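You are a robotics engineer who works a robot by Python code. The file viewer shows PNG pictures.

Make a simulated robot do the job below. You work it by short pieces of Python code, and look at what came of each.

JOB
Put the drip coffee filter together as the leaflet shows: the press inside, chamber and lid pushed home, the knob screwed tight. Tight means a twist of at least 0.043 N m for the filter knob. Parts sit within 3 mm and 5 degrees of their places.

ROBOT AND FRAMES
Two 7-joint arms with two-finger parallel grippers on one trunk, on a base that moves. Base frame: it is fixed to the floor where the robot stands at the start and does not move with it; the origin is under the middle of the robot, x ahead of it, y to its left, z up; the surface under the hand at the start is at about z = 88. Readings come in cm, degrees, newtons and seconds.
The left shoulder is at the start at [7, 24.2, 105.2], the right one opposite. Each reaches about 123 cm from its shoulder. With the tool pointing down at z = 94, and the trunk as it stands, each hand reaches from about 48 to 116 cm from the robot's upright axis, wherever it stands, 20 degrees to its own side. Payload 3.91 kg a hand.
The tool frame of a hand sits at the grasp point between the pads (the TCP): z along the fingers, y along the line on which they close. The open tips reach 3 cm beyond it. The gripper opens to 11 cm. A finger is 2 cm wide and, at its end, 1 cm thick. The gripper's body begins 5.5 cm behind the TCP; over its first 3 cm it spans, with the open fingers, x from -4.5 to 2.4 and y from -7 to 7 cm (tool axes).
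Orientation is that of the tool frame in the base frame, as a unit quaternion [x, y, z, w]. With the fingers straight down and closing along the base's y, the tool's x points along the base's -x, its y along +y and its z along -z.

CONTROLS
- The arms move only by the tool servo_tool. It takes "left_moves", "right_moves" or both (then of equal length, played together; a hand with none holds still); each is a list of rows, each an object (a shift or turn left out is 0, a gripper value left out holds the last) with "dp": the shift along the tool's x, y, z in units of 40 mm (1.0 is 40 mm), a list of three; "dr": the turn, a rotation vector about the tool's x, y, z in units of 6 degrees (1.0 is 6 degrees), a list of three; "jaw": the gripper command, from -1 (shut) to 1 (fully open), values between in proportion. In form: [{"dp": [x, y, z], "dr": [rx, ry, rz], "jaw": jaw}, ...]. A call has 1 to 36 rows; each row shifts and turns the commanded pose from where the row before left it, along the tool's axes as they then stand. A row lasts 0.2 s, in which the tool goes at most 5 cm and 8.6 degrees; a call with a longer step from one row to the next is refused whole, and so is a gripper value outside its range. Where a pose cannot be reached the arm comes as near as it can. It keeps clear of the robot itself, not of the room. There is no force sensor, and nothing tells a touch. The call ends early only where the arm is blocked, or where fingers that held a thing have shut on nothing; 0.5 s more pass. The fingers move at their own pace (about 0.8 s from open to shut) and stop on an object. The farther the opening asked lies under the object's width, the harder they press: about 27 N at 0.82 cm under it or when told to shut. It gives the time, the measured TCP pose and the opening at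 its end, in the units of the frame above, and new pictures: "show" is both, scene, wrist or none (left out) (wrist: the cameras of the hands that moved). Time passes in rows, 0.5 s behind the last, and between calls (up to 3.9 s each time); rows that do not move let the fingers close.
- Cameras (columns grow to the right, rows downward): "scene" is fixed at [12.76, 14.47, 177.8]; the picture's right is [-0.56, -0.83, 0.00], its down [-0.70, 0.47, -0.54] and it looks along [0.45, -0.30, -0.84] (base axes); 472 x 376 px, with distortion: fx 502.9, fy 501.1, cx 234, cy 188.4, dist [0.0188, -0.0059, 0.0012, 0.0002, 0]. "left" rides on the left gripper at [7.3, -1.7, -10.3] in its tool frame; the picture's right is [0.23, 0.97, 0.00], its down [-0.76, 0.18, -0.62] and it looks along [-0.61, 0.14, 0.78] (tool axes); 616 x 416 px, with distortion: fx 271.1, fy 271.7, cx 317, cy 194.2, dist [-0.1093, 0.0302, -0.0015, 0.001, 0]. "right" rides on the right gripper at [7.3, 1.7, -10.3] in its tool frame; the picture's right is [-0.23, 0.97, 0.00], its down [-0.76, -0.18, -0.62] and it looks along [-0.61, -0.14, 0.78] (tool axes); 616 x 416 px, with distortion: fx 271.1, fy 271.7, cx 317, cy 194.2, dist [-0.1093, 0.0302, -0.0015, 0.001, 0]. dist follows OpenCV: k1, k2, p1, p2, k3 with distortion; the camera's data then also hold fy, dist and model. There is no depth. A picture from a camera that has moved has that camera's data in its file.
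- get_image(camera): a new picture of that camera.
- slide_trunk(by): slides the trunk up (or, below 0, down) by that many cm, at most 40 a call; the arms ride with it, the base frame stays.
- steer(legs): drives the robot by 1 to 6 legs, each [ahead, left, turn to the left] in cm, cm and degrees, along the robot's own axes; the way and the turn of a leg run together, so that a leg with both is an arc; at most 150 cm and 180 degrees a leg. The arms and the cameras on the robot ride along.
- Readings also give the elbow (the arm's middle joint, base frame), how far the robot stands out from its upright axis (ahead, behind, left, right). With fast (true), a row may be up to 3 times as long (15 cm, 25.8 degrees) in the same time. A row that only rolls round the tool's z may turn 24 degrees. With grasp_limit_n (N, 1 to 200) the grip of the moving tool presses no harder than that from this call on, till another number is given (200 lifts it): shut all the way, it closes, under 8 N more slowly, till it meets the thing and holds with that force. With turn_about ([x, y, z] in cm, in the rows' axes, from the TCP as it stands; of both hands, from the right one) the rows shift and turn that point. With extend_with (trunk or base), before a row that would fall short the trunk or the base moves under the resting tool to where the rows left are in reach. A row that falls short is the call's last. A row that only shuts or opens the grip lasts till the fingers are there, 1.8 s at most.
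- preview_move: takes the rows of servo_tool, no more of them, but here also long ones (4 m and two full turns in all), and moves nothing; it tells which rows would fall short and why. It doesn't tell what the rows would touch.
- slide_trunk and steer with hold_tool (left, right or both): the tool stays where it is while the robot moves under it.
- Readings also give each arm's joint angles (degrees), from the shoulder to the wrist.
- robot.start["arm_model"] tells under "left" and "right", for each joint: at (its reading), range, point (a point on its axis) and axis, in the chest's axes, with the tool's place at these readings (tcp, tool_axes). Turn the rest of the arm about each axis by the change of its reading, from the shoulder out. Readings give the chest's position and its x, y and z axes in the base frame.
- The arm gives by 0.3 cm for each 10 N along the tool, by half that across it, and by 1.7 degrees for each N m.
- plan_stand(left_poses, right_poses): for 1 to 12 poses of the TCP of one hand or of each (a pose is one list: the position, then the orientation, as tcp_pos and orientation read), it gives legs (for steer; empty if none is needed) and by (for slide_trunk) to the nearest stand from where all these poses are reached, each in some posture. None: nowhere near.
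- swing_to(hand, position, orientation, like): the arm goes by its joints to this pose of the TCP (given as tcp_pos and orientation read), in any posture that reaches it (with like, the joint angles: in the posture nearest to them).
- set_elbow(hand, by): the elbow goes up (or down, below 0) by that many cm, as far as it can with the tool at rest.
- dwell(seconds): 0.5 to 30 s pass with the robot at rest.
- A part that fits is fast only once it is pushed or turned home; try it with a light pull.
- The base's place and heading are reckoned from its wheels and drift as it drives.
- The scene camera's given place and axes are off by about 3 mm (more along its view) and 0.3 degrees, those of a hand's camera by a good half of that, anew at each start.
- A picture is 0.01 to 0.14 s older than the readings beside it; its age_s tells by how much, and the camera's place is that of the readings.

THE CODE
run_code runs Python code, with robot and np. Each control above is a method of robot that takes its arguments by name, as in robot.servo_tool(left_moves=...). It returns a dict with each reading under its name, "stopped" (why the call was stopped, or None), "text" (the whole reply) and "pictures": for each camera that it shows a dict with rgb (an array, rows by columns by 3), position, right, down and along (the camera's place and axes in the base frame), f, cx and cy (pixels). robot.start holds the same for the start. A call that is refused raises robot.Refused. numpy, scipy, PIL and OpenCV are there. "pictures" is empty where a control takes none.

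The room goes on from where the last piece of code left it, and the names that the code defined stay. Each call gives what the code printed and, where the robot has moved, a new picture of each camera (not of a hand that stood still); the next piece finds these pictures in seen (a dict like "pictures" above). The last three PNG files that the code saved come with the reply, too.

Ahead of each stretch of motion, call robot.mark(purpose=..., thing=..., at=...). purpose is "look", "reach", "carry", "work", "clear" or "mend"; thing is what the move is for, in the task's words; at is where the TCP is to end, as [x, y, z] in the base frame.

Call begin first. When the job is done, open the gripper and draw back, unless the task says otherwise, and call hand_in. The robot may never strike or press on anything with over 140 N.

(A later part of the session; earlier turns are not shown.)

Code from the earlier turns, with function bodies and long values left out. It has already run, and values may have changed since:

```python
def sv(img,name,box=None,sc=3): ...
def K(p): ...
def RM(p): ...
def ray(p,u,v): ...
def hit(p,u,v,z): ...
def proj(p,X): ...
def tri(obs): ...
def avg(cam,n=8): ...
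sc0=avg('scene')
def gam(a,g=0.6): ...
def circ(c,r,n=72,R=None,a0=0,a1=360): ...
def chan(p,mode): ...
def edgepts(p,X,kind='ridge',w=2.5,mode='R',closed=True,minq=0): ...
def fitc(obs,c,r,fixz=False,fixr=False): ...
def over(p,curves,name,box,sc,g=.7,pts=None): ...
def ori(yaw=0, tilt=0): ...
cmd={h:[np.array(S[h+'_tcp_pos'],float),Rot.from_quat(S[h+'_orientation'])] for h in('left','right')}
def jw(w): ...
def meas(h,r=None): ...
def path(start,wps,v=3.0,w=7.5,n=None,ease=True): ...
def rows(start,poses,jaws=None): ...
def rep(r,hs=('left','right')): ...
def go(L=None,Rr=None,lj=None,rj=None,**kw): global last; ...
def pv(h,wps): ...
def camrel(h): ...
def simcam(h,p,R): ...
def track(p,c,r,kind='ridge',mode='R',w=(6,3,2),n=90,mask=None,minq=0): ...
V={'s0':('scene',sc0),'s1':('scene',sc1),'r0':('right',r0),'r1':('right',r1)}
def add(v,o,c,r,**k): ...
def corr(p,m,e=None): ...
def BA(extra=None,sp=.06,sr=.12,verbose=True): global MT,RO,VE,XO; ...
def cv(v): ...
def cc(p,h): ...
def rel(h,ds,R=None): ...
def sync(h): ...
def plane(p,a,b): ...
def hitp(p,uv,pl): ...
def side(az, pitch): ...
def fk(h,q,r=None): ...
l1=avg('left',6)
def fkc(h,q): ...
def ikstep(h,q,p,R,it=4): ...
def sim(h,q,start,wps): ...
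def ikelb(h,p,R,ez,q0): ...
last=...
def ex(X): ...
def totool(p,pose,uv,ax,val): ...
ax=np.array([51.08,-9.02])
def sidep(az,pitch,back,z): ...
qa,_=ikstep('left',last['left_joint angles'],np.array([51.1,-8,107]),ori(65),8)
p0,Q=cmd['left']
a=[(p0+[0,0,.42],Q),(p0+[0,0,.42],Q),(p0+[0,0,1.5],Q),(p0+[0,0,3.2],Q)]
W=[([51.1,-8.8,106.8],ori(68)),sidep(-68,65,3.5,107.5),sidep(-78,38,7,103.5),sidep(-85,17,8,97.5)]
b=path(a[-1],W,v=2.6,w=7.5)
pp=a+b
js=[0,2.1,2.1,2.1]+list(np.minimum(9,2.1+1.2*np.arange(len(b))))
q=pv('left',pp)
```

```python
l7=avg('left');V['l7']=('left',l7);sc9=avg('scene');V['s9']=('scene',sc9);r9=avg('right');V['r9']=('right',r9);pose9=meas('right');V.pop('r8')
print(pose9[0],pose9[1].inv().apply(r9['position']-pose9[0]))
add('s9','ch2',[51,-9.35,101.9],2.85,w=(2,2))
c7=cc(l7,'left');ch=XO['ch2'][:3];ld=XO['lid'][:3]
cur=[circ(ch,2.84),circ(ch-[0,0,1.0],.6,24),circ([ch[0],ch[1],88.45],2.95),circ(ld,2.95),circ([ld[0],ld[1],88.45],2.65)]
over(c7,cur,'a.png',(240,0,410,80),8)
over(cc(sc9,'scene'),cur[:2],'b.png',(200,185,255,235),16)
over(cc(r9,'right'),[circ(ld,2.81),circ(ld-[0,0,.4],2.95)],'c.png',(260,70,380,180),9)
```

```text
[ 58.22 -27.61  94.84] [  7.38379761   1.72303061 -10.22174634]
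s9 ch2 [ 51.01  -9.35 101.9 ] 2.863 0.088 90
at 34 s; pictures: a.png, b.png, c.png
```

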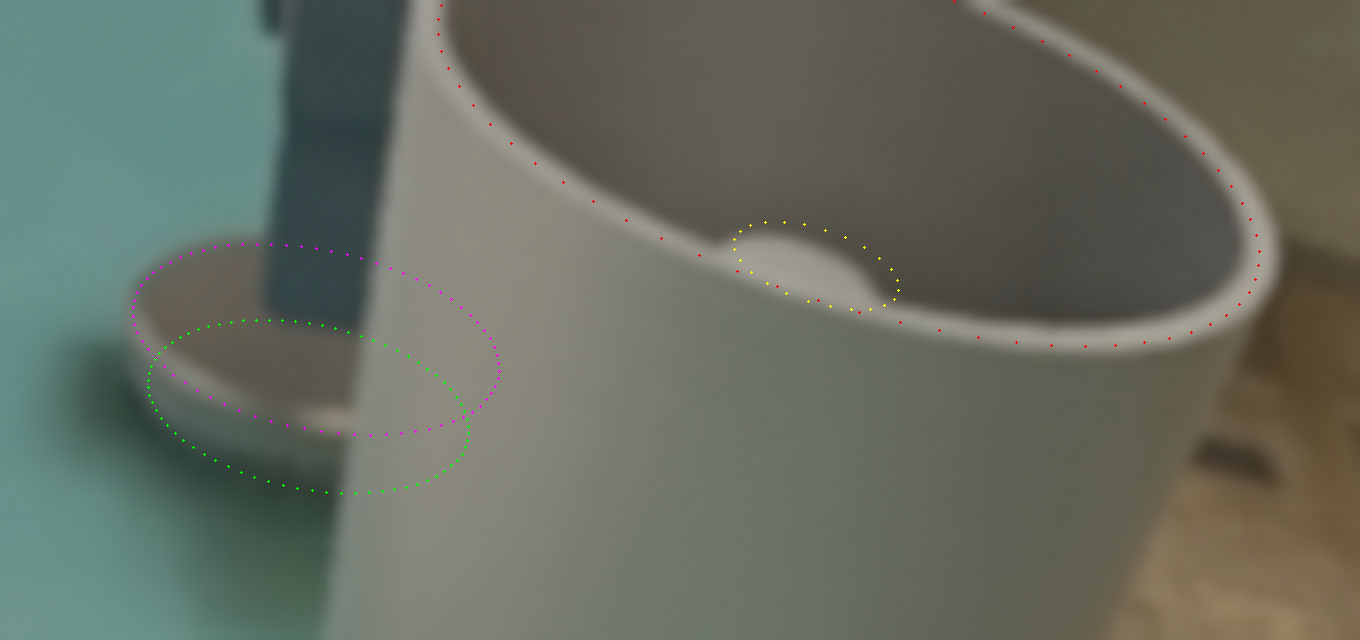

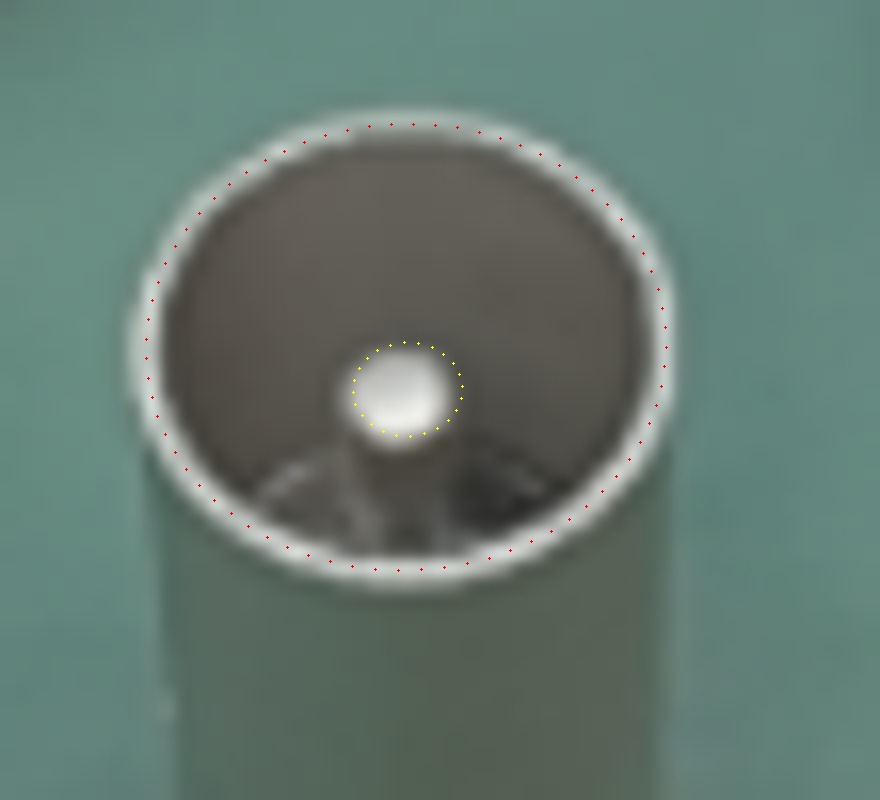

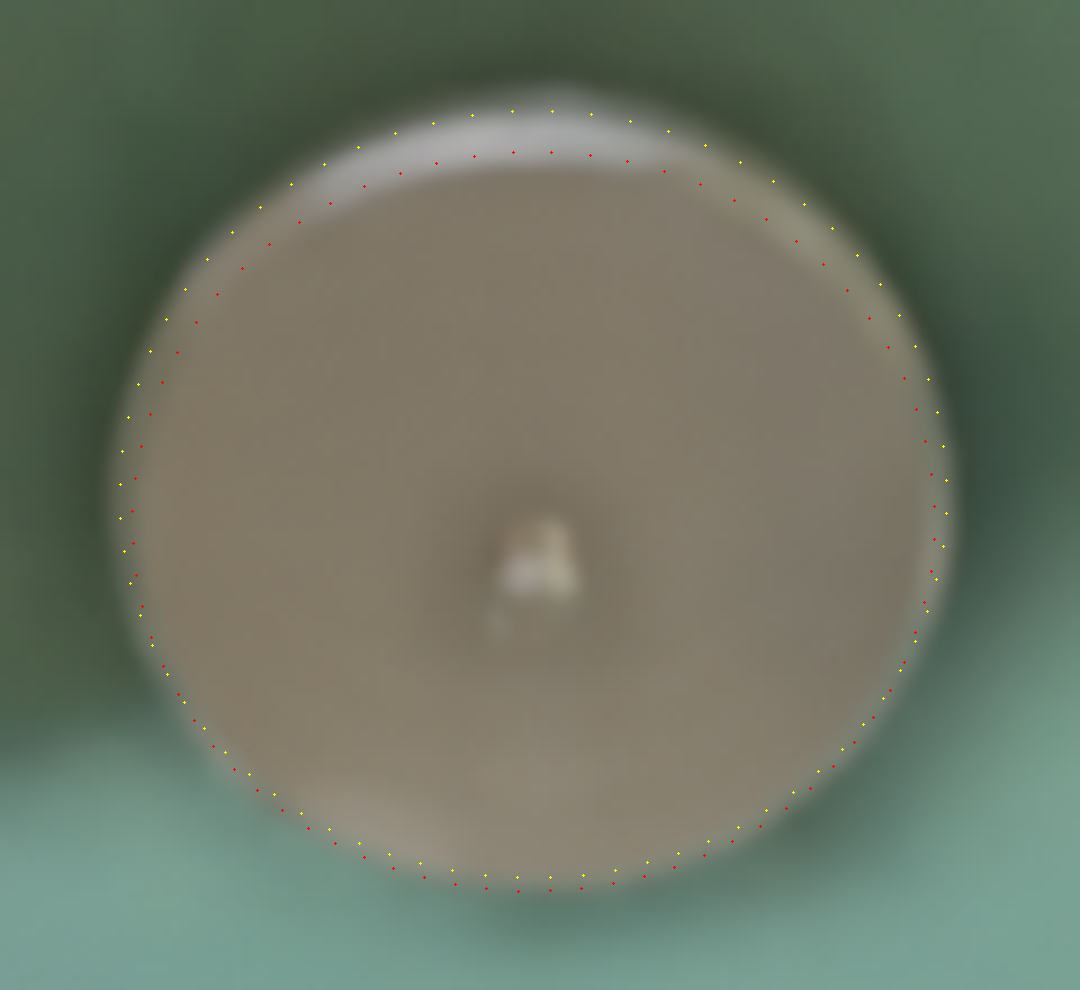

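```python
e=add('l7','ch2',XO['ch2'][:3],2.86,w=(3,2,2),mask=lambda u,v:v>3 and u>300)
BA(ex,verbose=False)
c7=cv('l7');ld=XO['lid'][:3]
def stretch(p,box,sc,name,curves=()):
    a=p['rgbf'][box[1]:box[3],box[0]:box[2]];lo,hi=np.percentile(a,[.5,99.8]);q=dict(p);q['rgbf']=(p['rgbf']-lo)/(hi-lo)*255;over(q,list(curves),name,box,sc,g=.8)
stretch(c7,(246,20,296,70),20,'a.png')
tip=[pose9[0]+pose9[1].apply([[x,y,3] for x in np.linspace(-1,1,9) for y in (4.2,5.2)])]
stretch(c7,(246,20,296,70),20,'b.png',[circ(ld,2.81),circ(ld-[0,0,.2],3.0),circ(ld-[0,0,.7],3.0),circ([ld[0],ld[1],XO['tc'][2]],2.65)]+tip)
stretch(l1,(60,30,150,130),10,'c.png')
```

```text
l7 ch2 [ 51.2   -9.71 101.72] 3.065 0.045 46

cost 11.31220008162348
scene [-0.24  0.14  0.37 -0.08 -0.13  0.01] [0.22 0.21 0.31 0.13 0.13 0.13]
right [-0.02  0.09 -0.25  0.01 -0.02  0.04] [0.1  0.09 0.14 0.12 0.12 0.11]
left [ 0.02  0.02  0.52 -0.05  0.03 -0.05] [0.11 0.09 0.17 0.14 0.13 0.14]
r0 [-0.01 -0.01 -0.01 -0.03  0.03  0.04]
r1 [ 0.   -0.02  0.02 -0.01  0.02 -0.01]
r2 [ 0.01  0.04  0.02  0.08 -0.03 -0.05]
r4 [-0.   -0.01 -0.   -0.03  0.   -0.01]
l2 [ 0.    0.01  0.    0.03 -0.02  0.04]
l3 [-0.01  0.   -0.02 -0.    0.01  0.  ]
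l5 [ 0.01 -0.01  0.02 -0.   -0.01 -0.01]
l7 [-0.01 -0.02 -0.02  0.01  0.   -0.01]
r9 [ 0. -0. -0. -0. -0.  0.]
ch0 [ 58.79 -17.17  96.43   2.84] [0.13 0.1  0.12]
ch1 [ 61.75 -10.18  96.43   2.85] [0.13 0.09 0.12]
ch2 [ 51.14  -8.91 101.64   2.85] [0.11 0.09 0.1 ]
cnt [36.32 14.43 90.71  2.8 ] [0.16 0.15 0.21]
cup [50.97 -8.86 94.78  2.83] [0.12 0.09 0.14]
lc [ 69.6  -36.51  88.52   2.8 ] [0.2  0.16 0.2 ]
lid [ 58.11 -27.51  89.51   2.81] [0.14 0.11 0.17]
press [54.52  6.5  88.57  2.42] [0.12 0.11 0.15]
ptop [54.52  6.5  93.78  0.57] [0.12 0.11 0.15]
tc [ 51.7  -75.95  88.37   2.8 ] [0.21 0.28 0.17]
at 34 s; pictures: a.png, b.png, c.png
```

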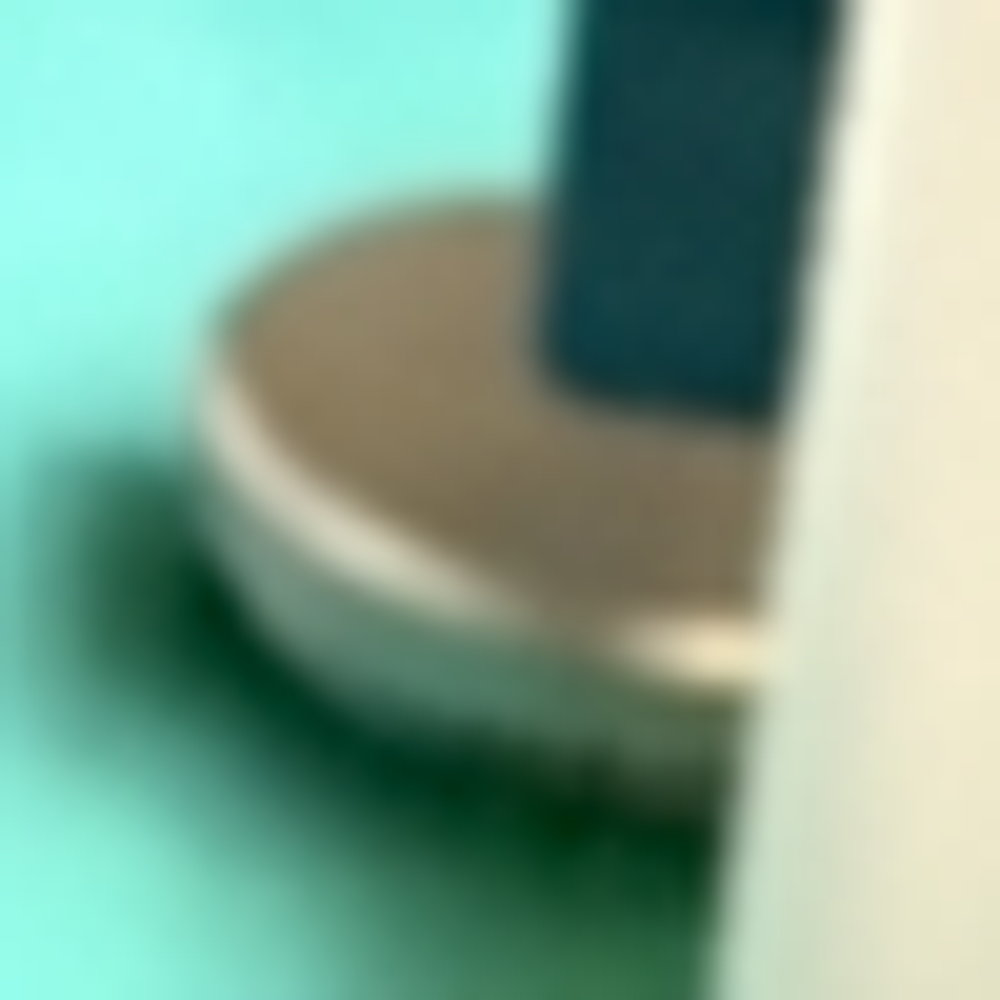

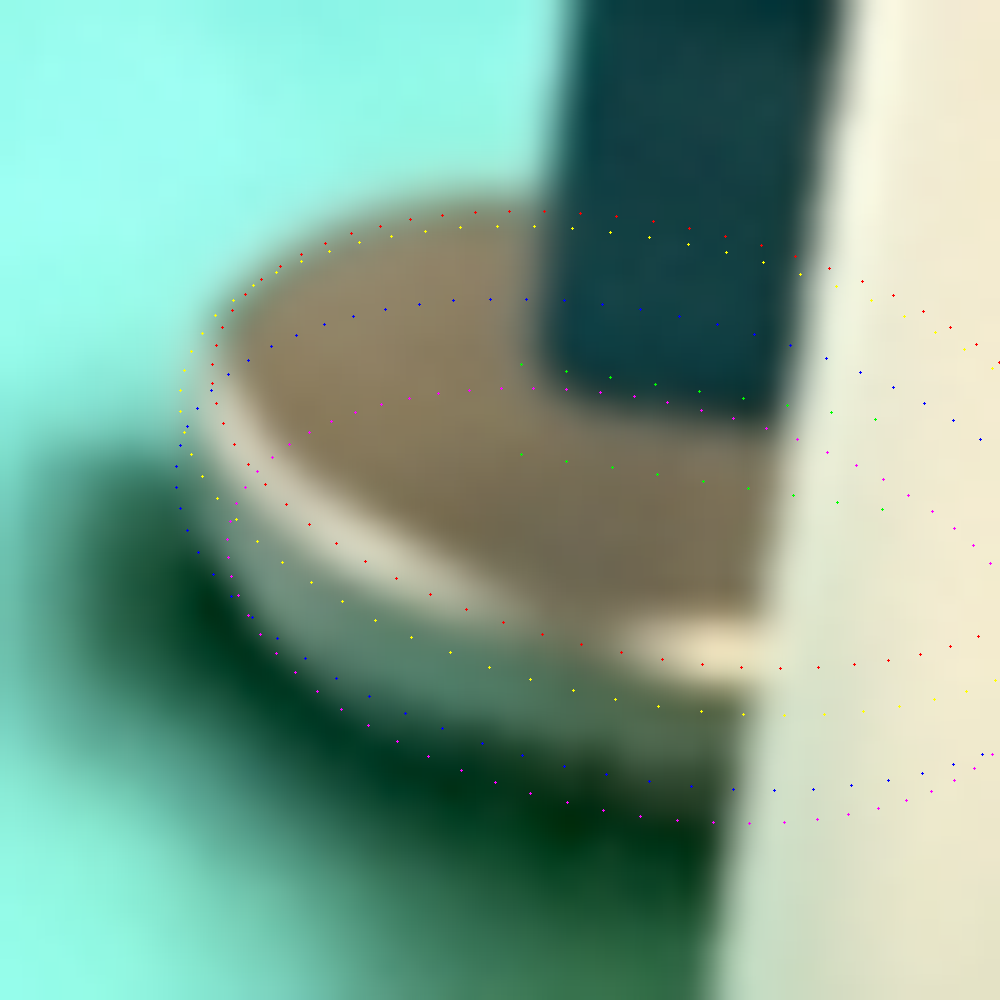

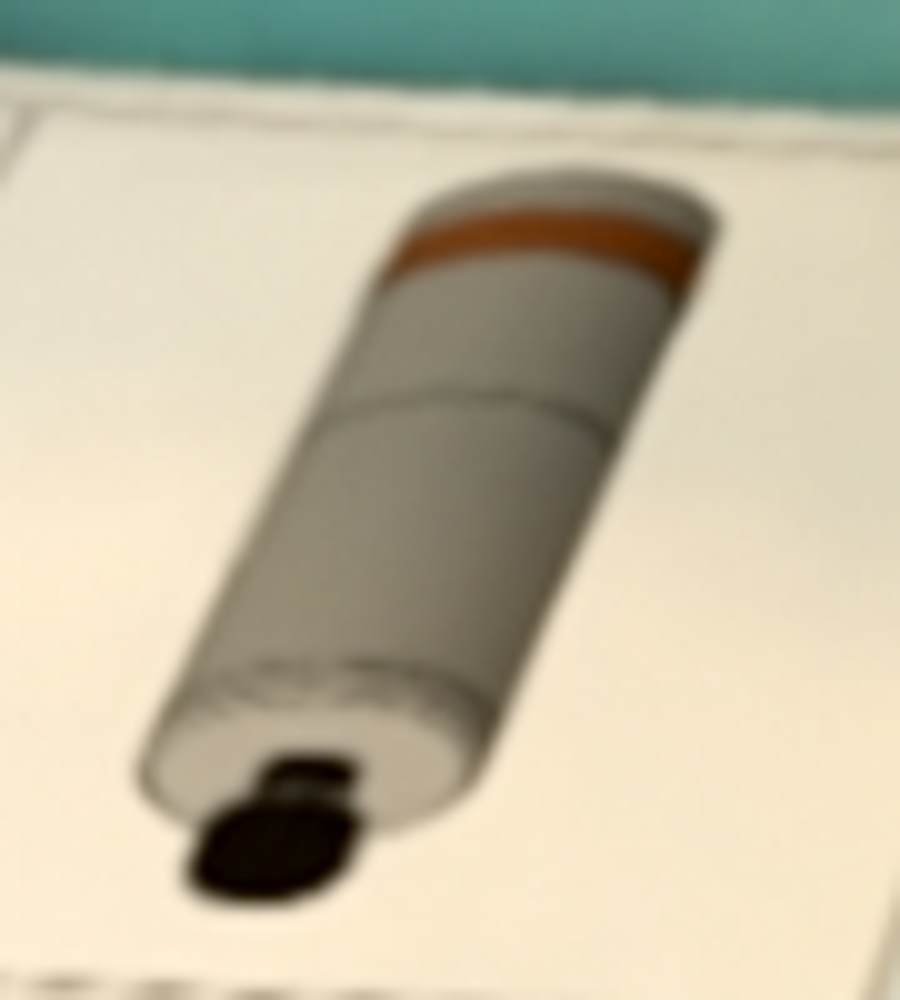

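```python
c9=cv('r9');e=track(c9,[58.11,-27.51,89.45],2.93,kind='fall',mode='RG',w=(3,2),mask=lambda u,v:v>115)
robot.mark(purpose='reach',thing='lid',at=[58.11,-27.53,91.8])
cmd['right'][0]=np.array([58.22,-27.58,94.82])
t=np.array([58.11,-27.53,91.8])
r=go(Rr=[(t+[0,0,d],ori(15)) for d in (2.1,1.1,.4,0,0)],rj=[8,7.5,7.2,7,0],grasp_limit_n=200)
l8=avg('left');r10=avg('right');pose10=meas('right')
stretch(cc(l8,'left'),(246,20,296,80),16,'a.png')
stretch(cc(r10,'right'),(240,80,400,210),7,'b.png')
```

```text
[ 58.14 -27.53  89.45] 2.817 0.288 49
t 35.6 stopped None chest [0.76, -0.06, 105.19]
right [ 58.36 -27.63  92.13] err [ 0.25 -0.1   0.33] rot err [0.11 0.01 0.29] w 5.75 q [-44.2, 124.1, 44.3, 129.8, -74.7, 71.0, -133.8] elb [31.35, -67.33, 126.59]
at 36 s; pictures: scene, right, a.png, b.png
```

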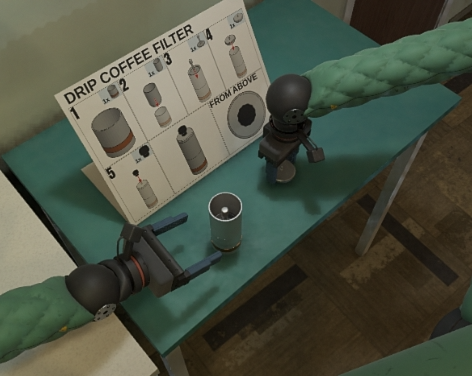

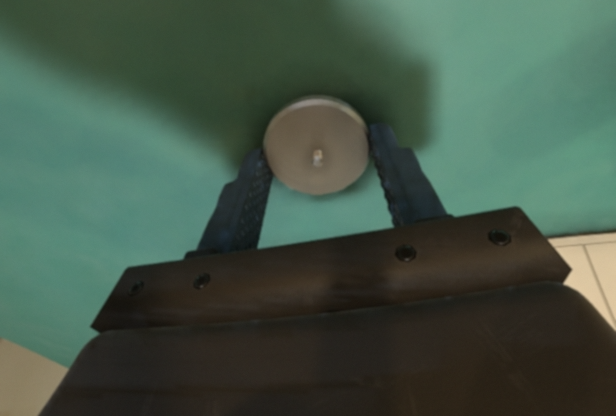

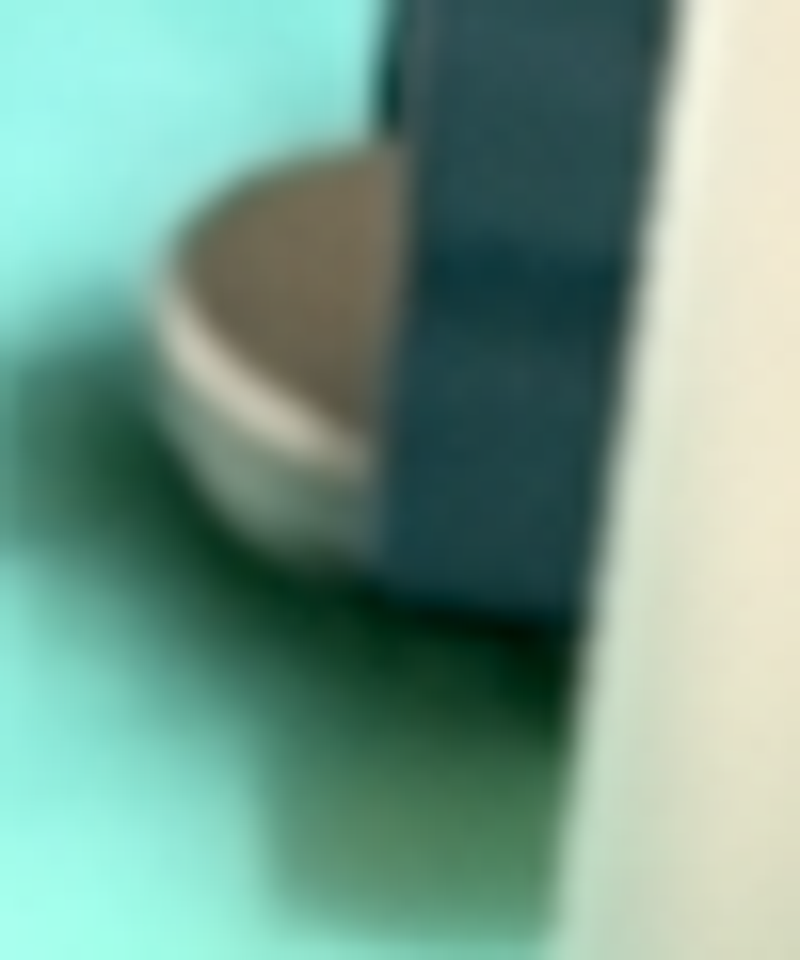

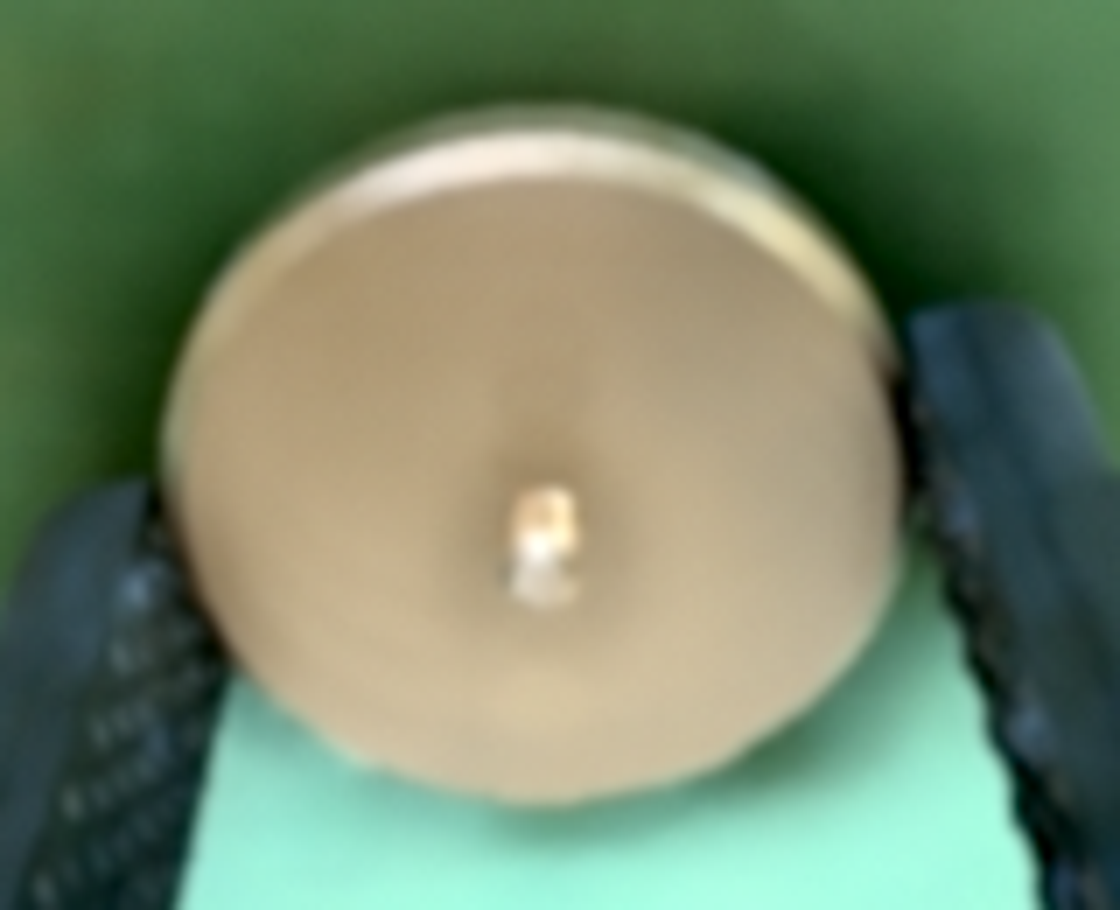

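```python
c10=cc(r10,'right');print(pose10[1].inv().apply(r10['position']-pose10[0]))
# top face outline picked in the enlarged picture
tp=np.array([(240+a/7-.5,80+b/7-.5) for a,b in [(550,176),(400,203),(700,203),(800,275),(290,280),(550,803),(400,772),(700,778),(300,715),(820,690)]])
x=fitc([(c10,tp)],[58.11,-27.5,89.6],2.8,fixz=True);print(x);lid0=x[0][:3]
print('stud',hit(c10,240+543/7-.5,80+575/7-.5,90.1),hit(c10,240+543/7-.5,80+575/7-.5,90.3))
cmd['right'][0]=np.array([58.25,-27.58,92.05]);off=lid0-cmd['right'][0];print(off)
tgt=np.array([51.14-off[0],-8.91-off[1],92.05+(101.64-88.37)+.7])
pp=path(cmd['right'],[([58.0,-27,97],ori(15)),([56,-22,104.5],ori(15)),([53.3,-15,107.2],ori(15)),(tgt+[.3,-.9,.9],ori(15)),(tgt,ori(15))],v=3.0)
print([np.round(p,1) for p,_ in pp])
q=pv('right',pp+[(tgt-[0,0,2],ori(15))])
if 'every row' in q['text']:
    robot.mark(purpose='carry',thing='lid',at=[float(v) for v in tgt-[0,0,1.2]])
    r=go(Rr=pp)
```

```text
[  7.29174859   1.70268531 -10.00858458]
(array([ 58.201, -27.612,  89.6  ,   2.743]), 0.259, 12)
stud [ 58.3580646 -27.6539004  90.1      ] [ 58.23510274 -27.65879223  90.3       ]
[-0.049 -0.032 -2.45 ]
[array([ 58.2, -27.5,  93.9]), array([ 58. , -27. ,  96.8]), array([ 57.6, -26.1,  99.5]), array([ 57. , -24.4, 102.1]), array([ 56.2, -22.4, 104.2]), array([ 55.3, -20.2, 105.6]), array([ 54.2, -17.5, 106.8]), array([ 53.2, -14.7, 107.2]), array([ 52.2, -11.8, 107.1]), array([ 51.5,  -9.7, 106.9]), array([ 51.2,  -8.9, 106. ])]
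every row is in reach
t 38.8 stopped None chest [0.8, 0.07, 105.15]
right [ 51.11  -8.79 105.99] err [-0.08  0.09 -0.03] rot err [-0.01  0.11  0.17] w 5.75 q [-40.2, 141.2, 62.9, 131.0, -56.3, 73.0, -117.4] elb [36.91, -55.91, 137.7]
at 39 s; pictures: scene, right
```

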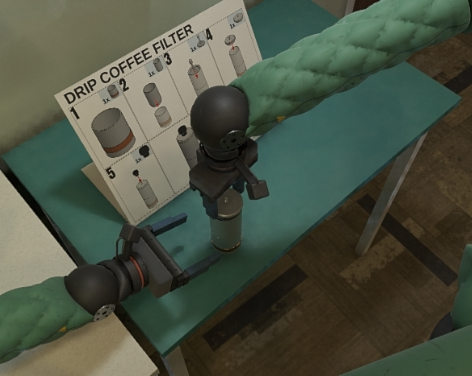

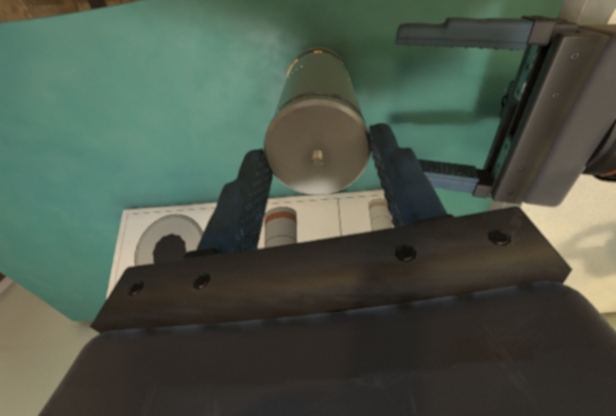

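```python
l9=avg('left');r11=avg('right');sc11=avg('scene');pose11=meas('right')
print(pose11[1].inv().apply(r11['position']-pose11[0]),l9['position'],l7['position'])
ch=XO['ch2'][:3];lt=cmd['right'][0]+off
cur=[circ(ch,2.95),circ(lt,2.74),circ(lt-[0,0,.7],2.95),circ(lt-[0,0,1.23],2.65)]
stretch(cc(l9,'left'),(275,0,425,70),8,'a.png',cur)
stretch(cc(r11,'right'),(250,40,390,200),7,'b.png',cur)
stretch(cc(sc11,'scene'),(195,175,260,240),14,'c.png',cur)
```

```text
[  7.31684416   1.48426179 -10.20511923] [ 51.55   7.27 107.66] [ 51.51   7.05 107.62]
at 39 s; pictures: a.png, b.png, c.png
```

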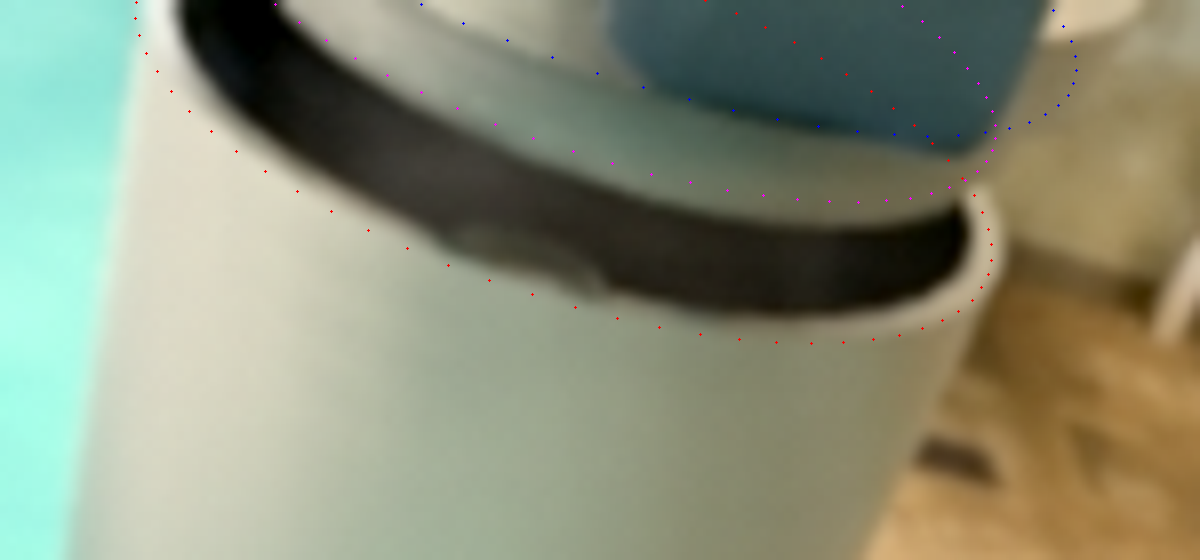

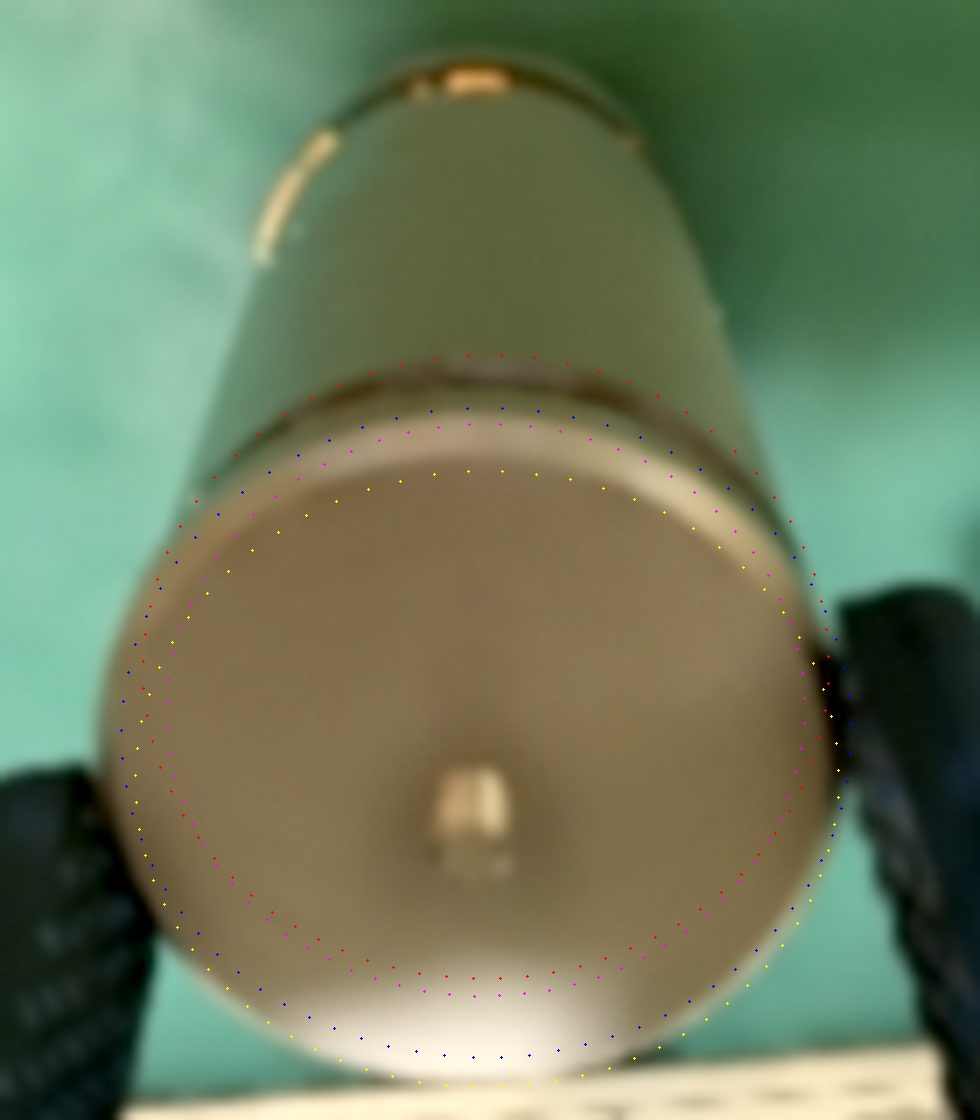

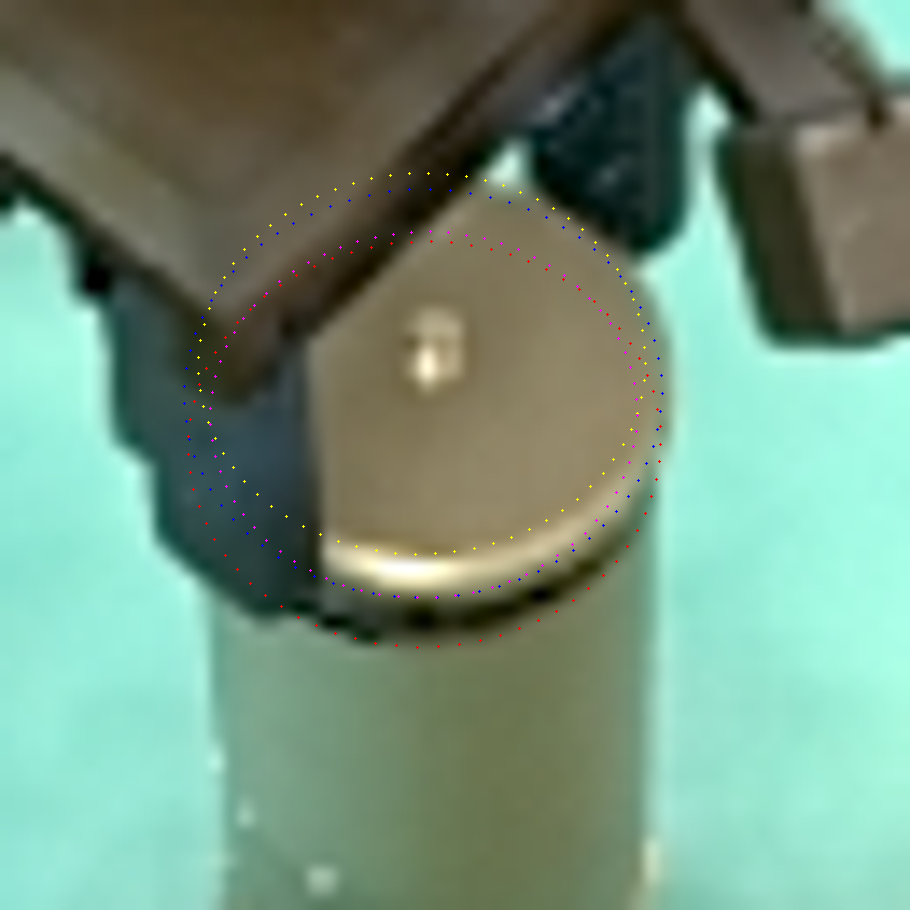

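```python
r=go(Rr=rel('right',[[.03,.09,-.25],[.03,.09,-.5],[.03,.09,-.75],[.03,.09,-1.0]]))
l10=avg('left',5);r12=avg('right',5)
stretch(cc(l10,'left'),(275,0,425,70),8,'a.png')
stretch(cc(r12,'right'),(250,40,390,200),6,'b.png')
```

```text
t 40.6 stopped None chest [0.8, 0.07, 105.16]
right [ 50.98  -8.92 104.89] err [-0.24 -0.13 -0.13] rot err [-0.1  -0.13  0.17] w 5.75 q [-40.6, 141.4, 62.3, 131.6, -57.3, 72.0, -116.8] elb [37.11, -55.17, 137.96]
at 41 s; pictures: scene, right, a.png, b.png
```

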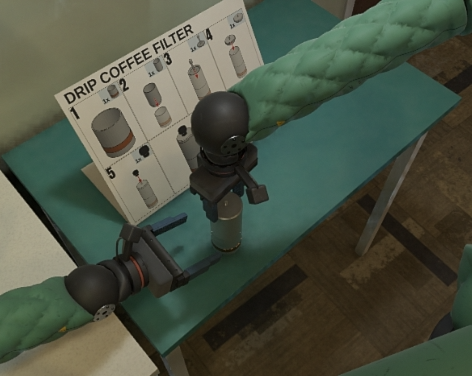

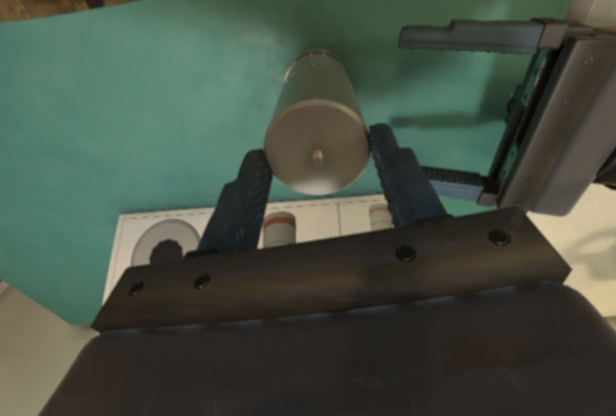

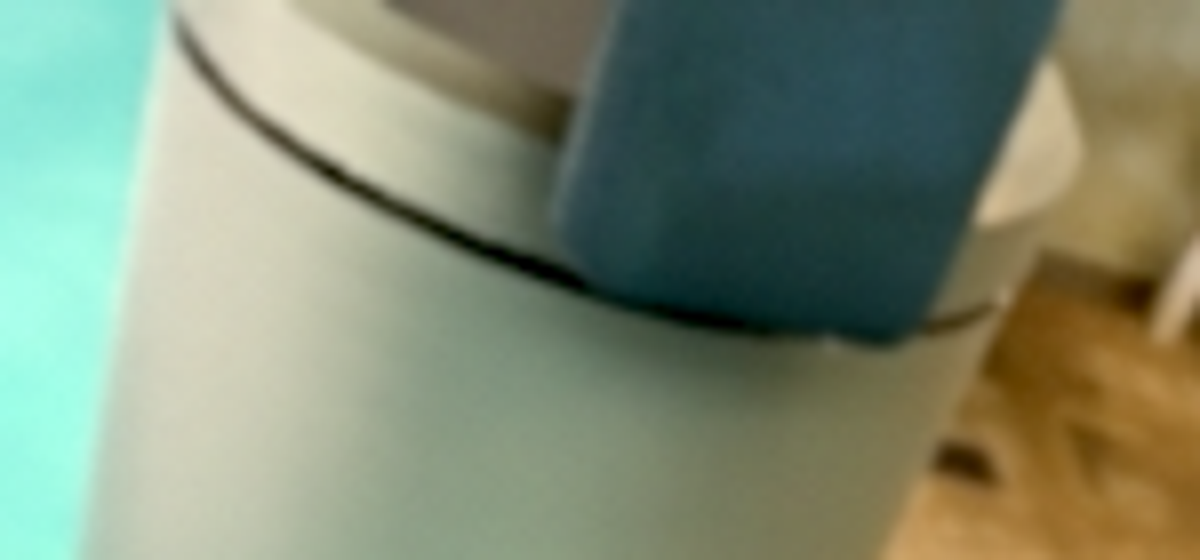

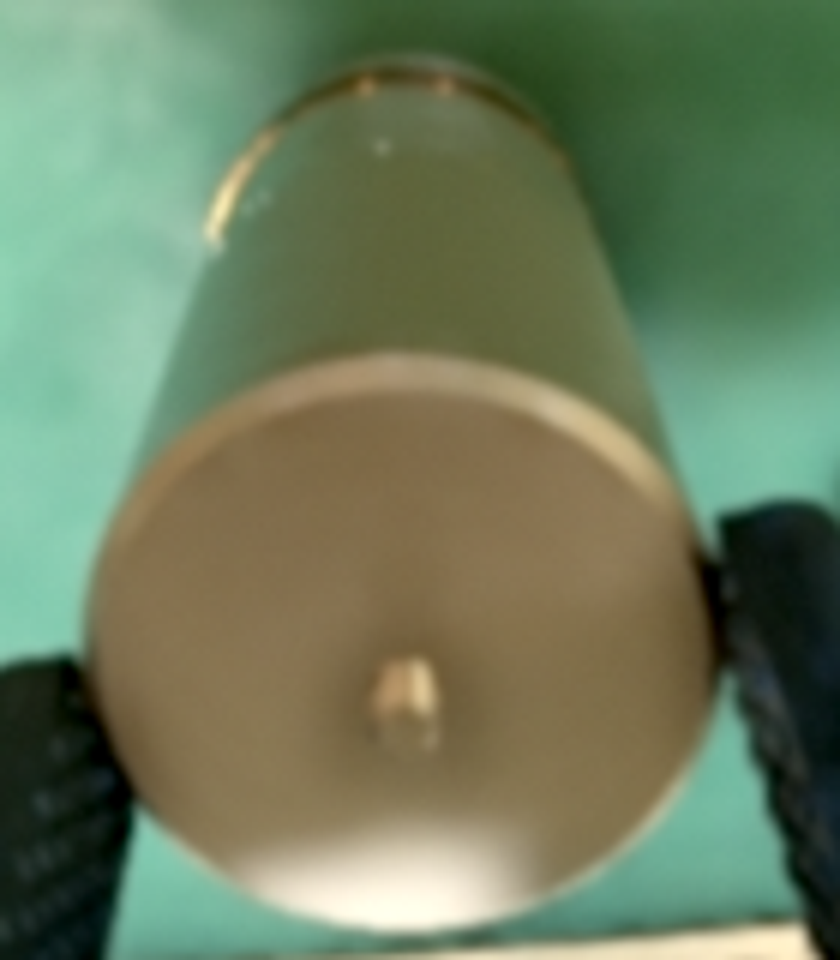

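```python
robot.mark(purpose='work',thing='lid',at=[51.15,-8.85,104.75])
r=go(Rr=rel('right',[[0,0,-.3],[0,0,-.6],[0,0,-.85]]))
l11=avg('left',5);r13=avg('right',5);print(r12['position'],r13['position'])
stretch(cc(l11,'left'),(275,0,425,70),8,'a.png')
```

```text
t 41.7 stopped None chest [0.81, 0.05, 105.24]
right [ 51.18  -8.81 104.77] err [-0.04 -0.02  0.6 ] rot err [-0.2  -0.26  0.17] w 5.78 q [-40.7, 141.6, 62.1, 131.6, -57.7, 71.7, -116.7] elb [37.14, -55.28, 137.82]
[ 43.49  -9.11 115.21] [ 43.57  -9.16 114.94]
at 42 s; pictures: scene, a.png
```

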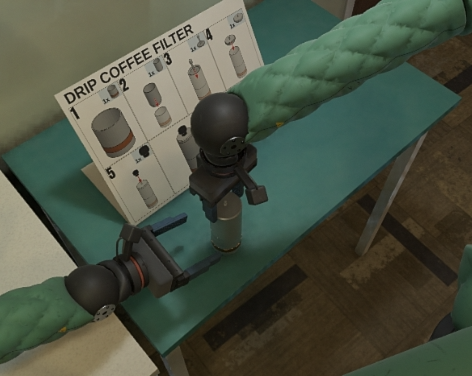

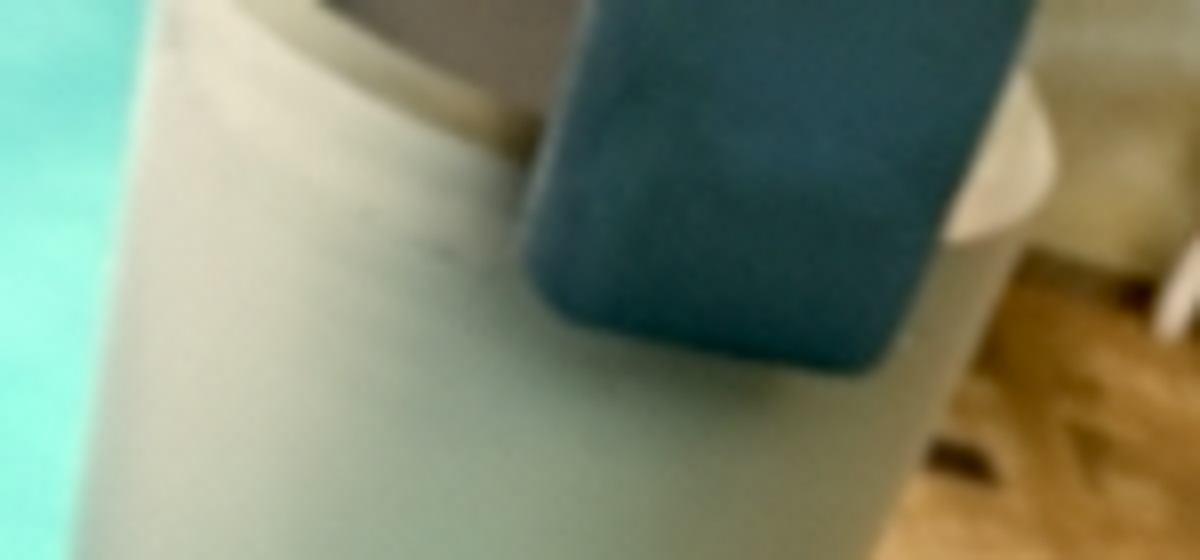

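```python
robot.mark(purpose='work',thing='lid',at=[51.15,-8.85,105.3])
r=go(Rr=rel('right',[[0,0,.5],[0,0,.9],[0,0,1.2]]))
l12=avg('left',5)
im=np.concatenate([gam(p['rgbf'][0:210,255:425]) for p in (l11,l12)],1);sv(im,'a.png',None,4)
```

```text
t 42.6 stopped None chest [0.83, -0.0, 105.14]
right [ 51.02  -8.95 105.25] err [-0.2  -0.16 -0.12] rot err [-0.13  0.1   0.29] w 5.76 q [-40.4, 141.5, 62.2, 131.4, -56.9, 72.2, -117.2] elb [37.21, -54.97, 137.78]
at 43 s; pictures: scene, right, a.png
```

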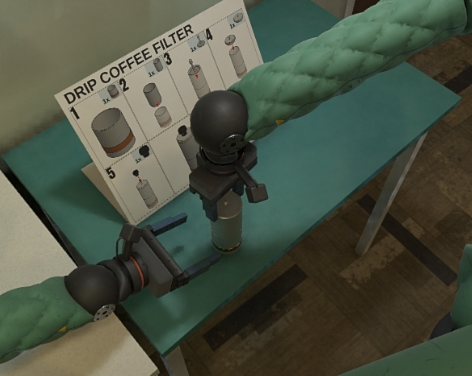

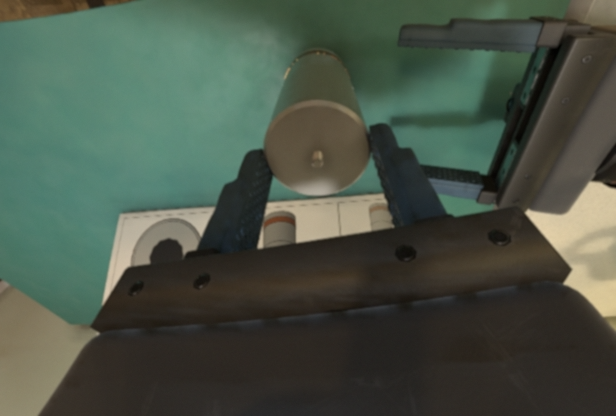

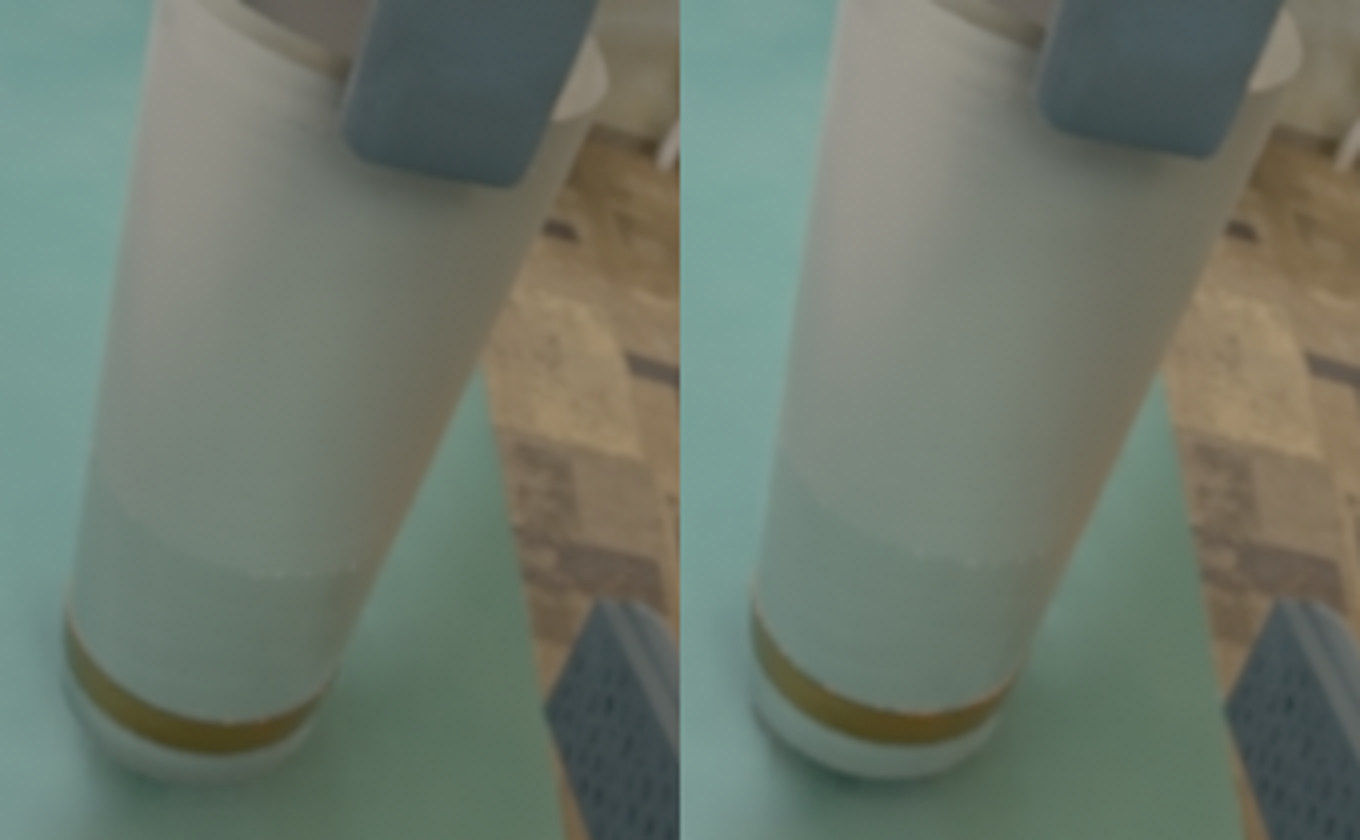

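```python
S0=cc(sc0,'scene')
print('far edge',hit(S0,262,12,88.37),hit(S0,30,168,88.37),'knob',hit(cv('r0'),382,226,88.6),hit(cv('r0'),382.5,231,90.3))
W=[([51.2,-8.85,108],ori(15)),([54,-20,110],ori(15)),([61,-37,109],ori(15)),([72,-48,105],ori(18)),([83,-47.5,100],ori(20))]
sim('right',last['right_joint angles'],cmd['right'],W+[([87.3,-38,96],ori(20)),([87.3,-38,92],ori(20))])
q=pv('right',W+[([87.3,-38,96],ori(20)),([87.3,-38,92],ori(20))])
if 'every row' in q['text']:
    robot.mark(purpose='clear',thing='lid',at=[51.2,-8.85,108])
    r=go(Rr=rel('right',[[0,0,-.3],[0,0,-.55],[0,0,-.55],[0,0,-.55]]),rj=[0,0,0,7.6])
    robot.mark(purpose='reach',thing='knob',at=[87.3,-38,92.3])
    pp=path(cmd['right'],W,v=3.6);print([np.round(p,1) for p,_ in pp])
    r=go(Rr=pp,rj=list(np.interp(np.arange(len(pp)),[4,len(pp)-1],[7.6,5.0])))
```

```text
far edge [103.35889471 -55.00999632  88.37      ] [89.26212772 16.53308093 88.37      ] knob [ 87.73020887 -37.7197957   88.6       ] [ 87.43672094 -37.90791874  90.3       ]
[ 51.2  -8.8 108. ] [ -39.  141.   64.  130.  -54.   75. -119.] elb [ 36.2 -55.3 138.6] wr [ 50.5  -8.7 127.5] 0.0
[ 54 -20 110] [ -37.  129.   60.  128.  -57.   83. -129.] elb [ 30.3 -64.1 133.5] wr [ 53.3 -19.8 129.5] 0.0
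[ 61 -37 109] [ -37.  116.   54.  119.  -65.   92. -147.] elb [ 24.4 -71.5 124.9] wr [ 60.3 -36.8 128.5] 0.0
[ 72 -48 105] [ -44.  116.   52.  102.  -71.   90. -166.] elb [ 27.1 -71.2 122.9] wr [ 71.3 -47.8 124.5] 0.0
[ 83.  -47.5 100. ] [ -58.  124.   60.   89.  -73.   87. -171.] elb [ 36.2 -67.  121. ] wr [ 82.  -47.  119.5] 0.6
[ 87.3 -38.   96. ] [ -64.  133.   61.   86.  -72.   82. -167.] elb [ 42.9 -61.6 121. ] wr [ 86.6 -37.8 115.5] 0.0
[ 87.3 -38.   92. ] [ -66.  133.   60.   86.  -73.   79. -167.] elb [ 43.4 -61.7 119.5] wr [ 86.6 -37.8 111.5] 0.0
every row is in reach
t 43.7 stopped None chest [0.82, -0.0, 105.15]
right [ 51.11  -8.81 104.57] err [-0.11 -0.02 -0.25] rot err [-0.13  0.1   0.17] w 7.54 q [-40.6, 141.7, 61.9, 131.6, -57.4, 71.7, -116.9] elb [37.13, -55.27, 138.06]
[array([ 51.2,  -8.8, 107.2]), array([ 51.4,  -9.7, 108.7]), array([ 52.2, -13. , 109.5]), array([ 53.2, -17.3, 109.9]), array([ 54.3, -21. , 110. ]), array([ 55.4, -24.3, 109.9]), array([ 56.6, -27.6, 109.8]), array([ 57.9, -30.9, 109.6]), array([ 59.3, -34. , 109.3]), array([ 60.9, -36.9, 109. ]), array([ 62.8, -39.8, 108.5]), array([ 65. , -43. , 107.8]), array([ 67.5, -45.7, 106.8]), array([ 70.1, -47.6, 105.8]), array([ 72.8, -48. , 104.7]), array([ 75.8, -48. , 103.4]), array([ 78.9, -47.9, 101.9]), array([ 81.6, -47.7, 100.7]), array([ 83. , -47.5, 100. ])]
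t 48.6 stopped None chest [0.98, -0.12, 105.15]
right [ 83.13 -47.44  99.82] err [ 0.13  0.06 -0.18] rot err [-0.15  0.21 -0.08] w 4.98 q [-63.2, 123.0, 66.9, 88.1, -76.1, 90.2, -171.7] elb [36.66, -67.76, 118.46]
at 49 s; pictures: scene, right
```

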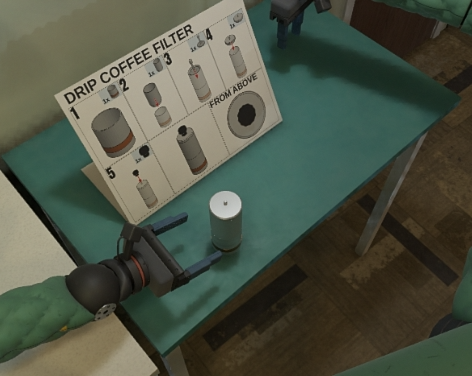

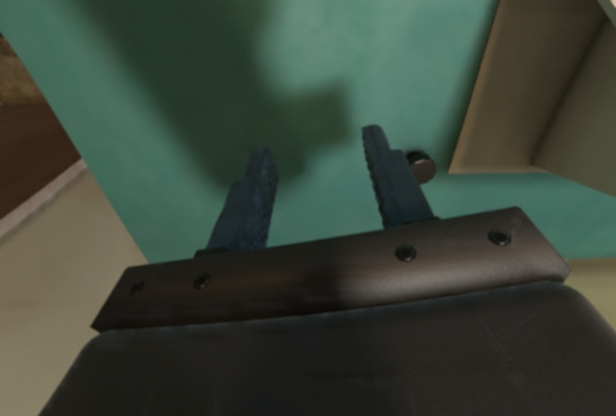

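```python
r14=avg('right');c14=cc(r14,'right');pose14=meas('right');sc14=avg('scene')
print(pose14[1].inv().apply(r14['position']-pose14[0]))
stretch(c14,(395,135,455,195),16,'a.png')
stretch(c14,(416,0,616,260),5,'b.png')
print('plate corner',hit(c14,449,172,88.6),hit(c14,497,0,88.6),'gusset',hit(c14,530,165,88.6),hit(c14,600,30,88.6))
for z in (90,90.5,91): print(hit(c14,421,169,z))
print(tri([(c14,421,169),(cv('r0'),383,231)]))
stretch(cc(sc14,'scene'),(200,180,255,230),16,'c.png')
```

```text
[  7.39051634   1.52215122 -10.25037677]
plate corner [ 88.38365852 -34.05119565  88.6       ] [ 74.35314659 -36.28777338  88.6       ] gusset [ 86.50271892 -25.97924446  88.6       ] [ 74.94021119 -27.67299224  88.6       ]
[ 87.58441729 -37.72540155  90.        ]
[ 87.29057737 -37.99082759  90.5       ]
[ 86.99673745 -38.25625363  91.        ]
(array([ 87.46695939, -37.82600833,  90.25494115]), [array([0.2, 0.3]), array([-0.1, -0.1])])
at 49 s; pictures: a.png, b.png, c.png
```

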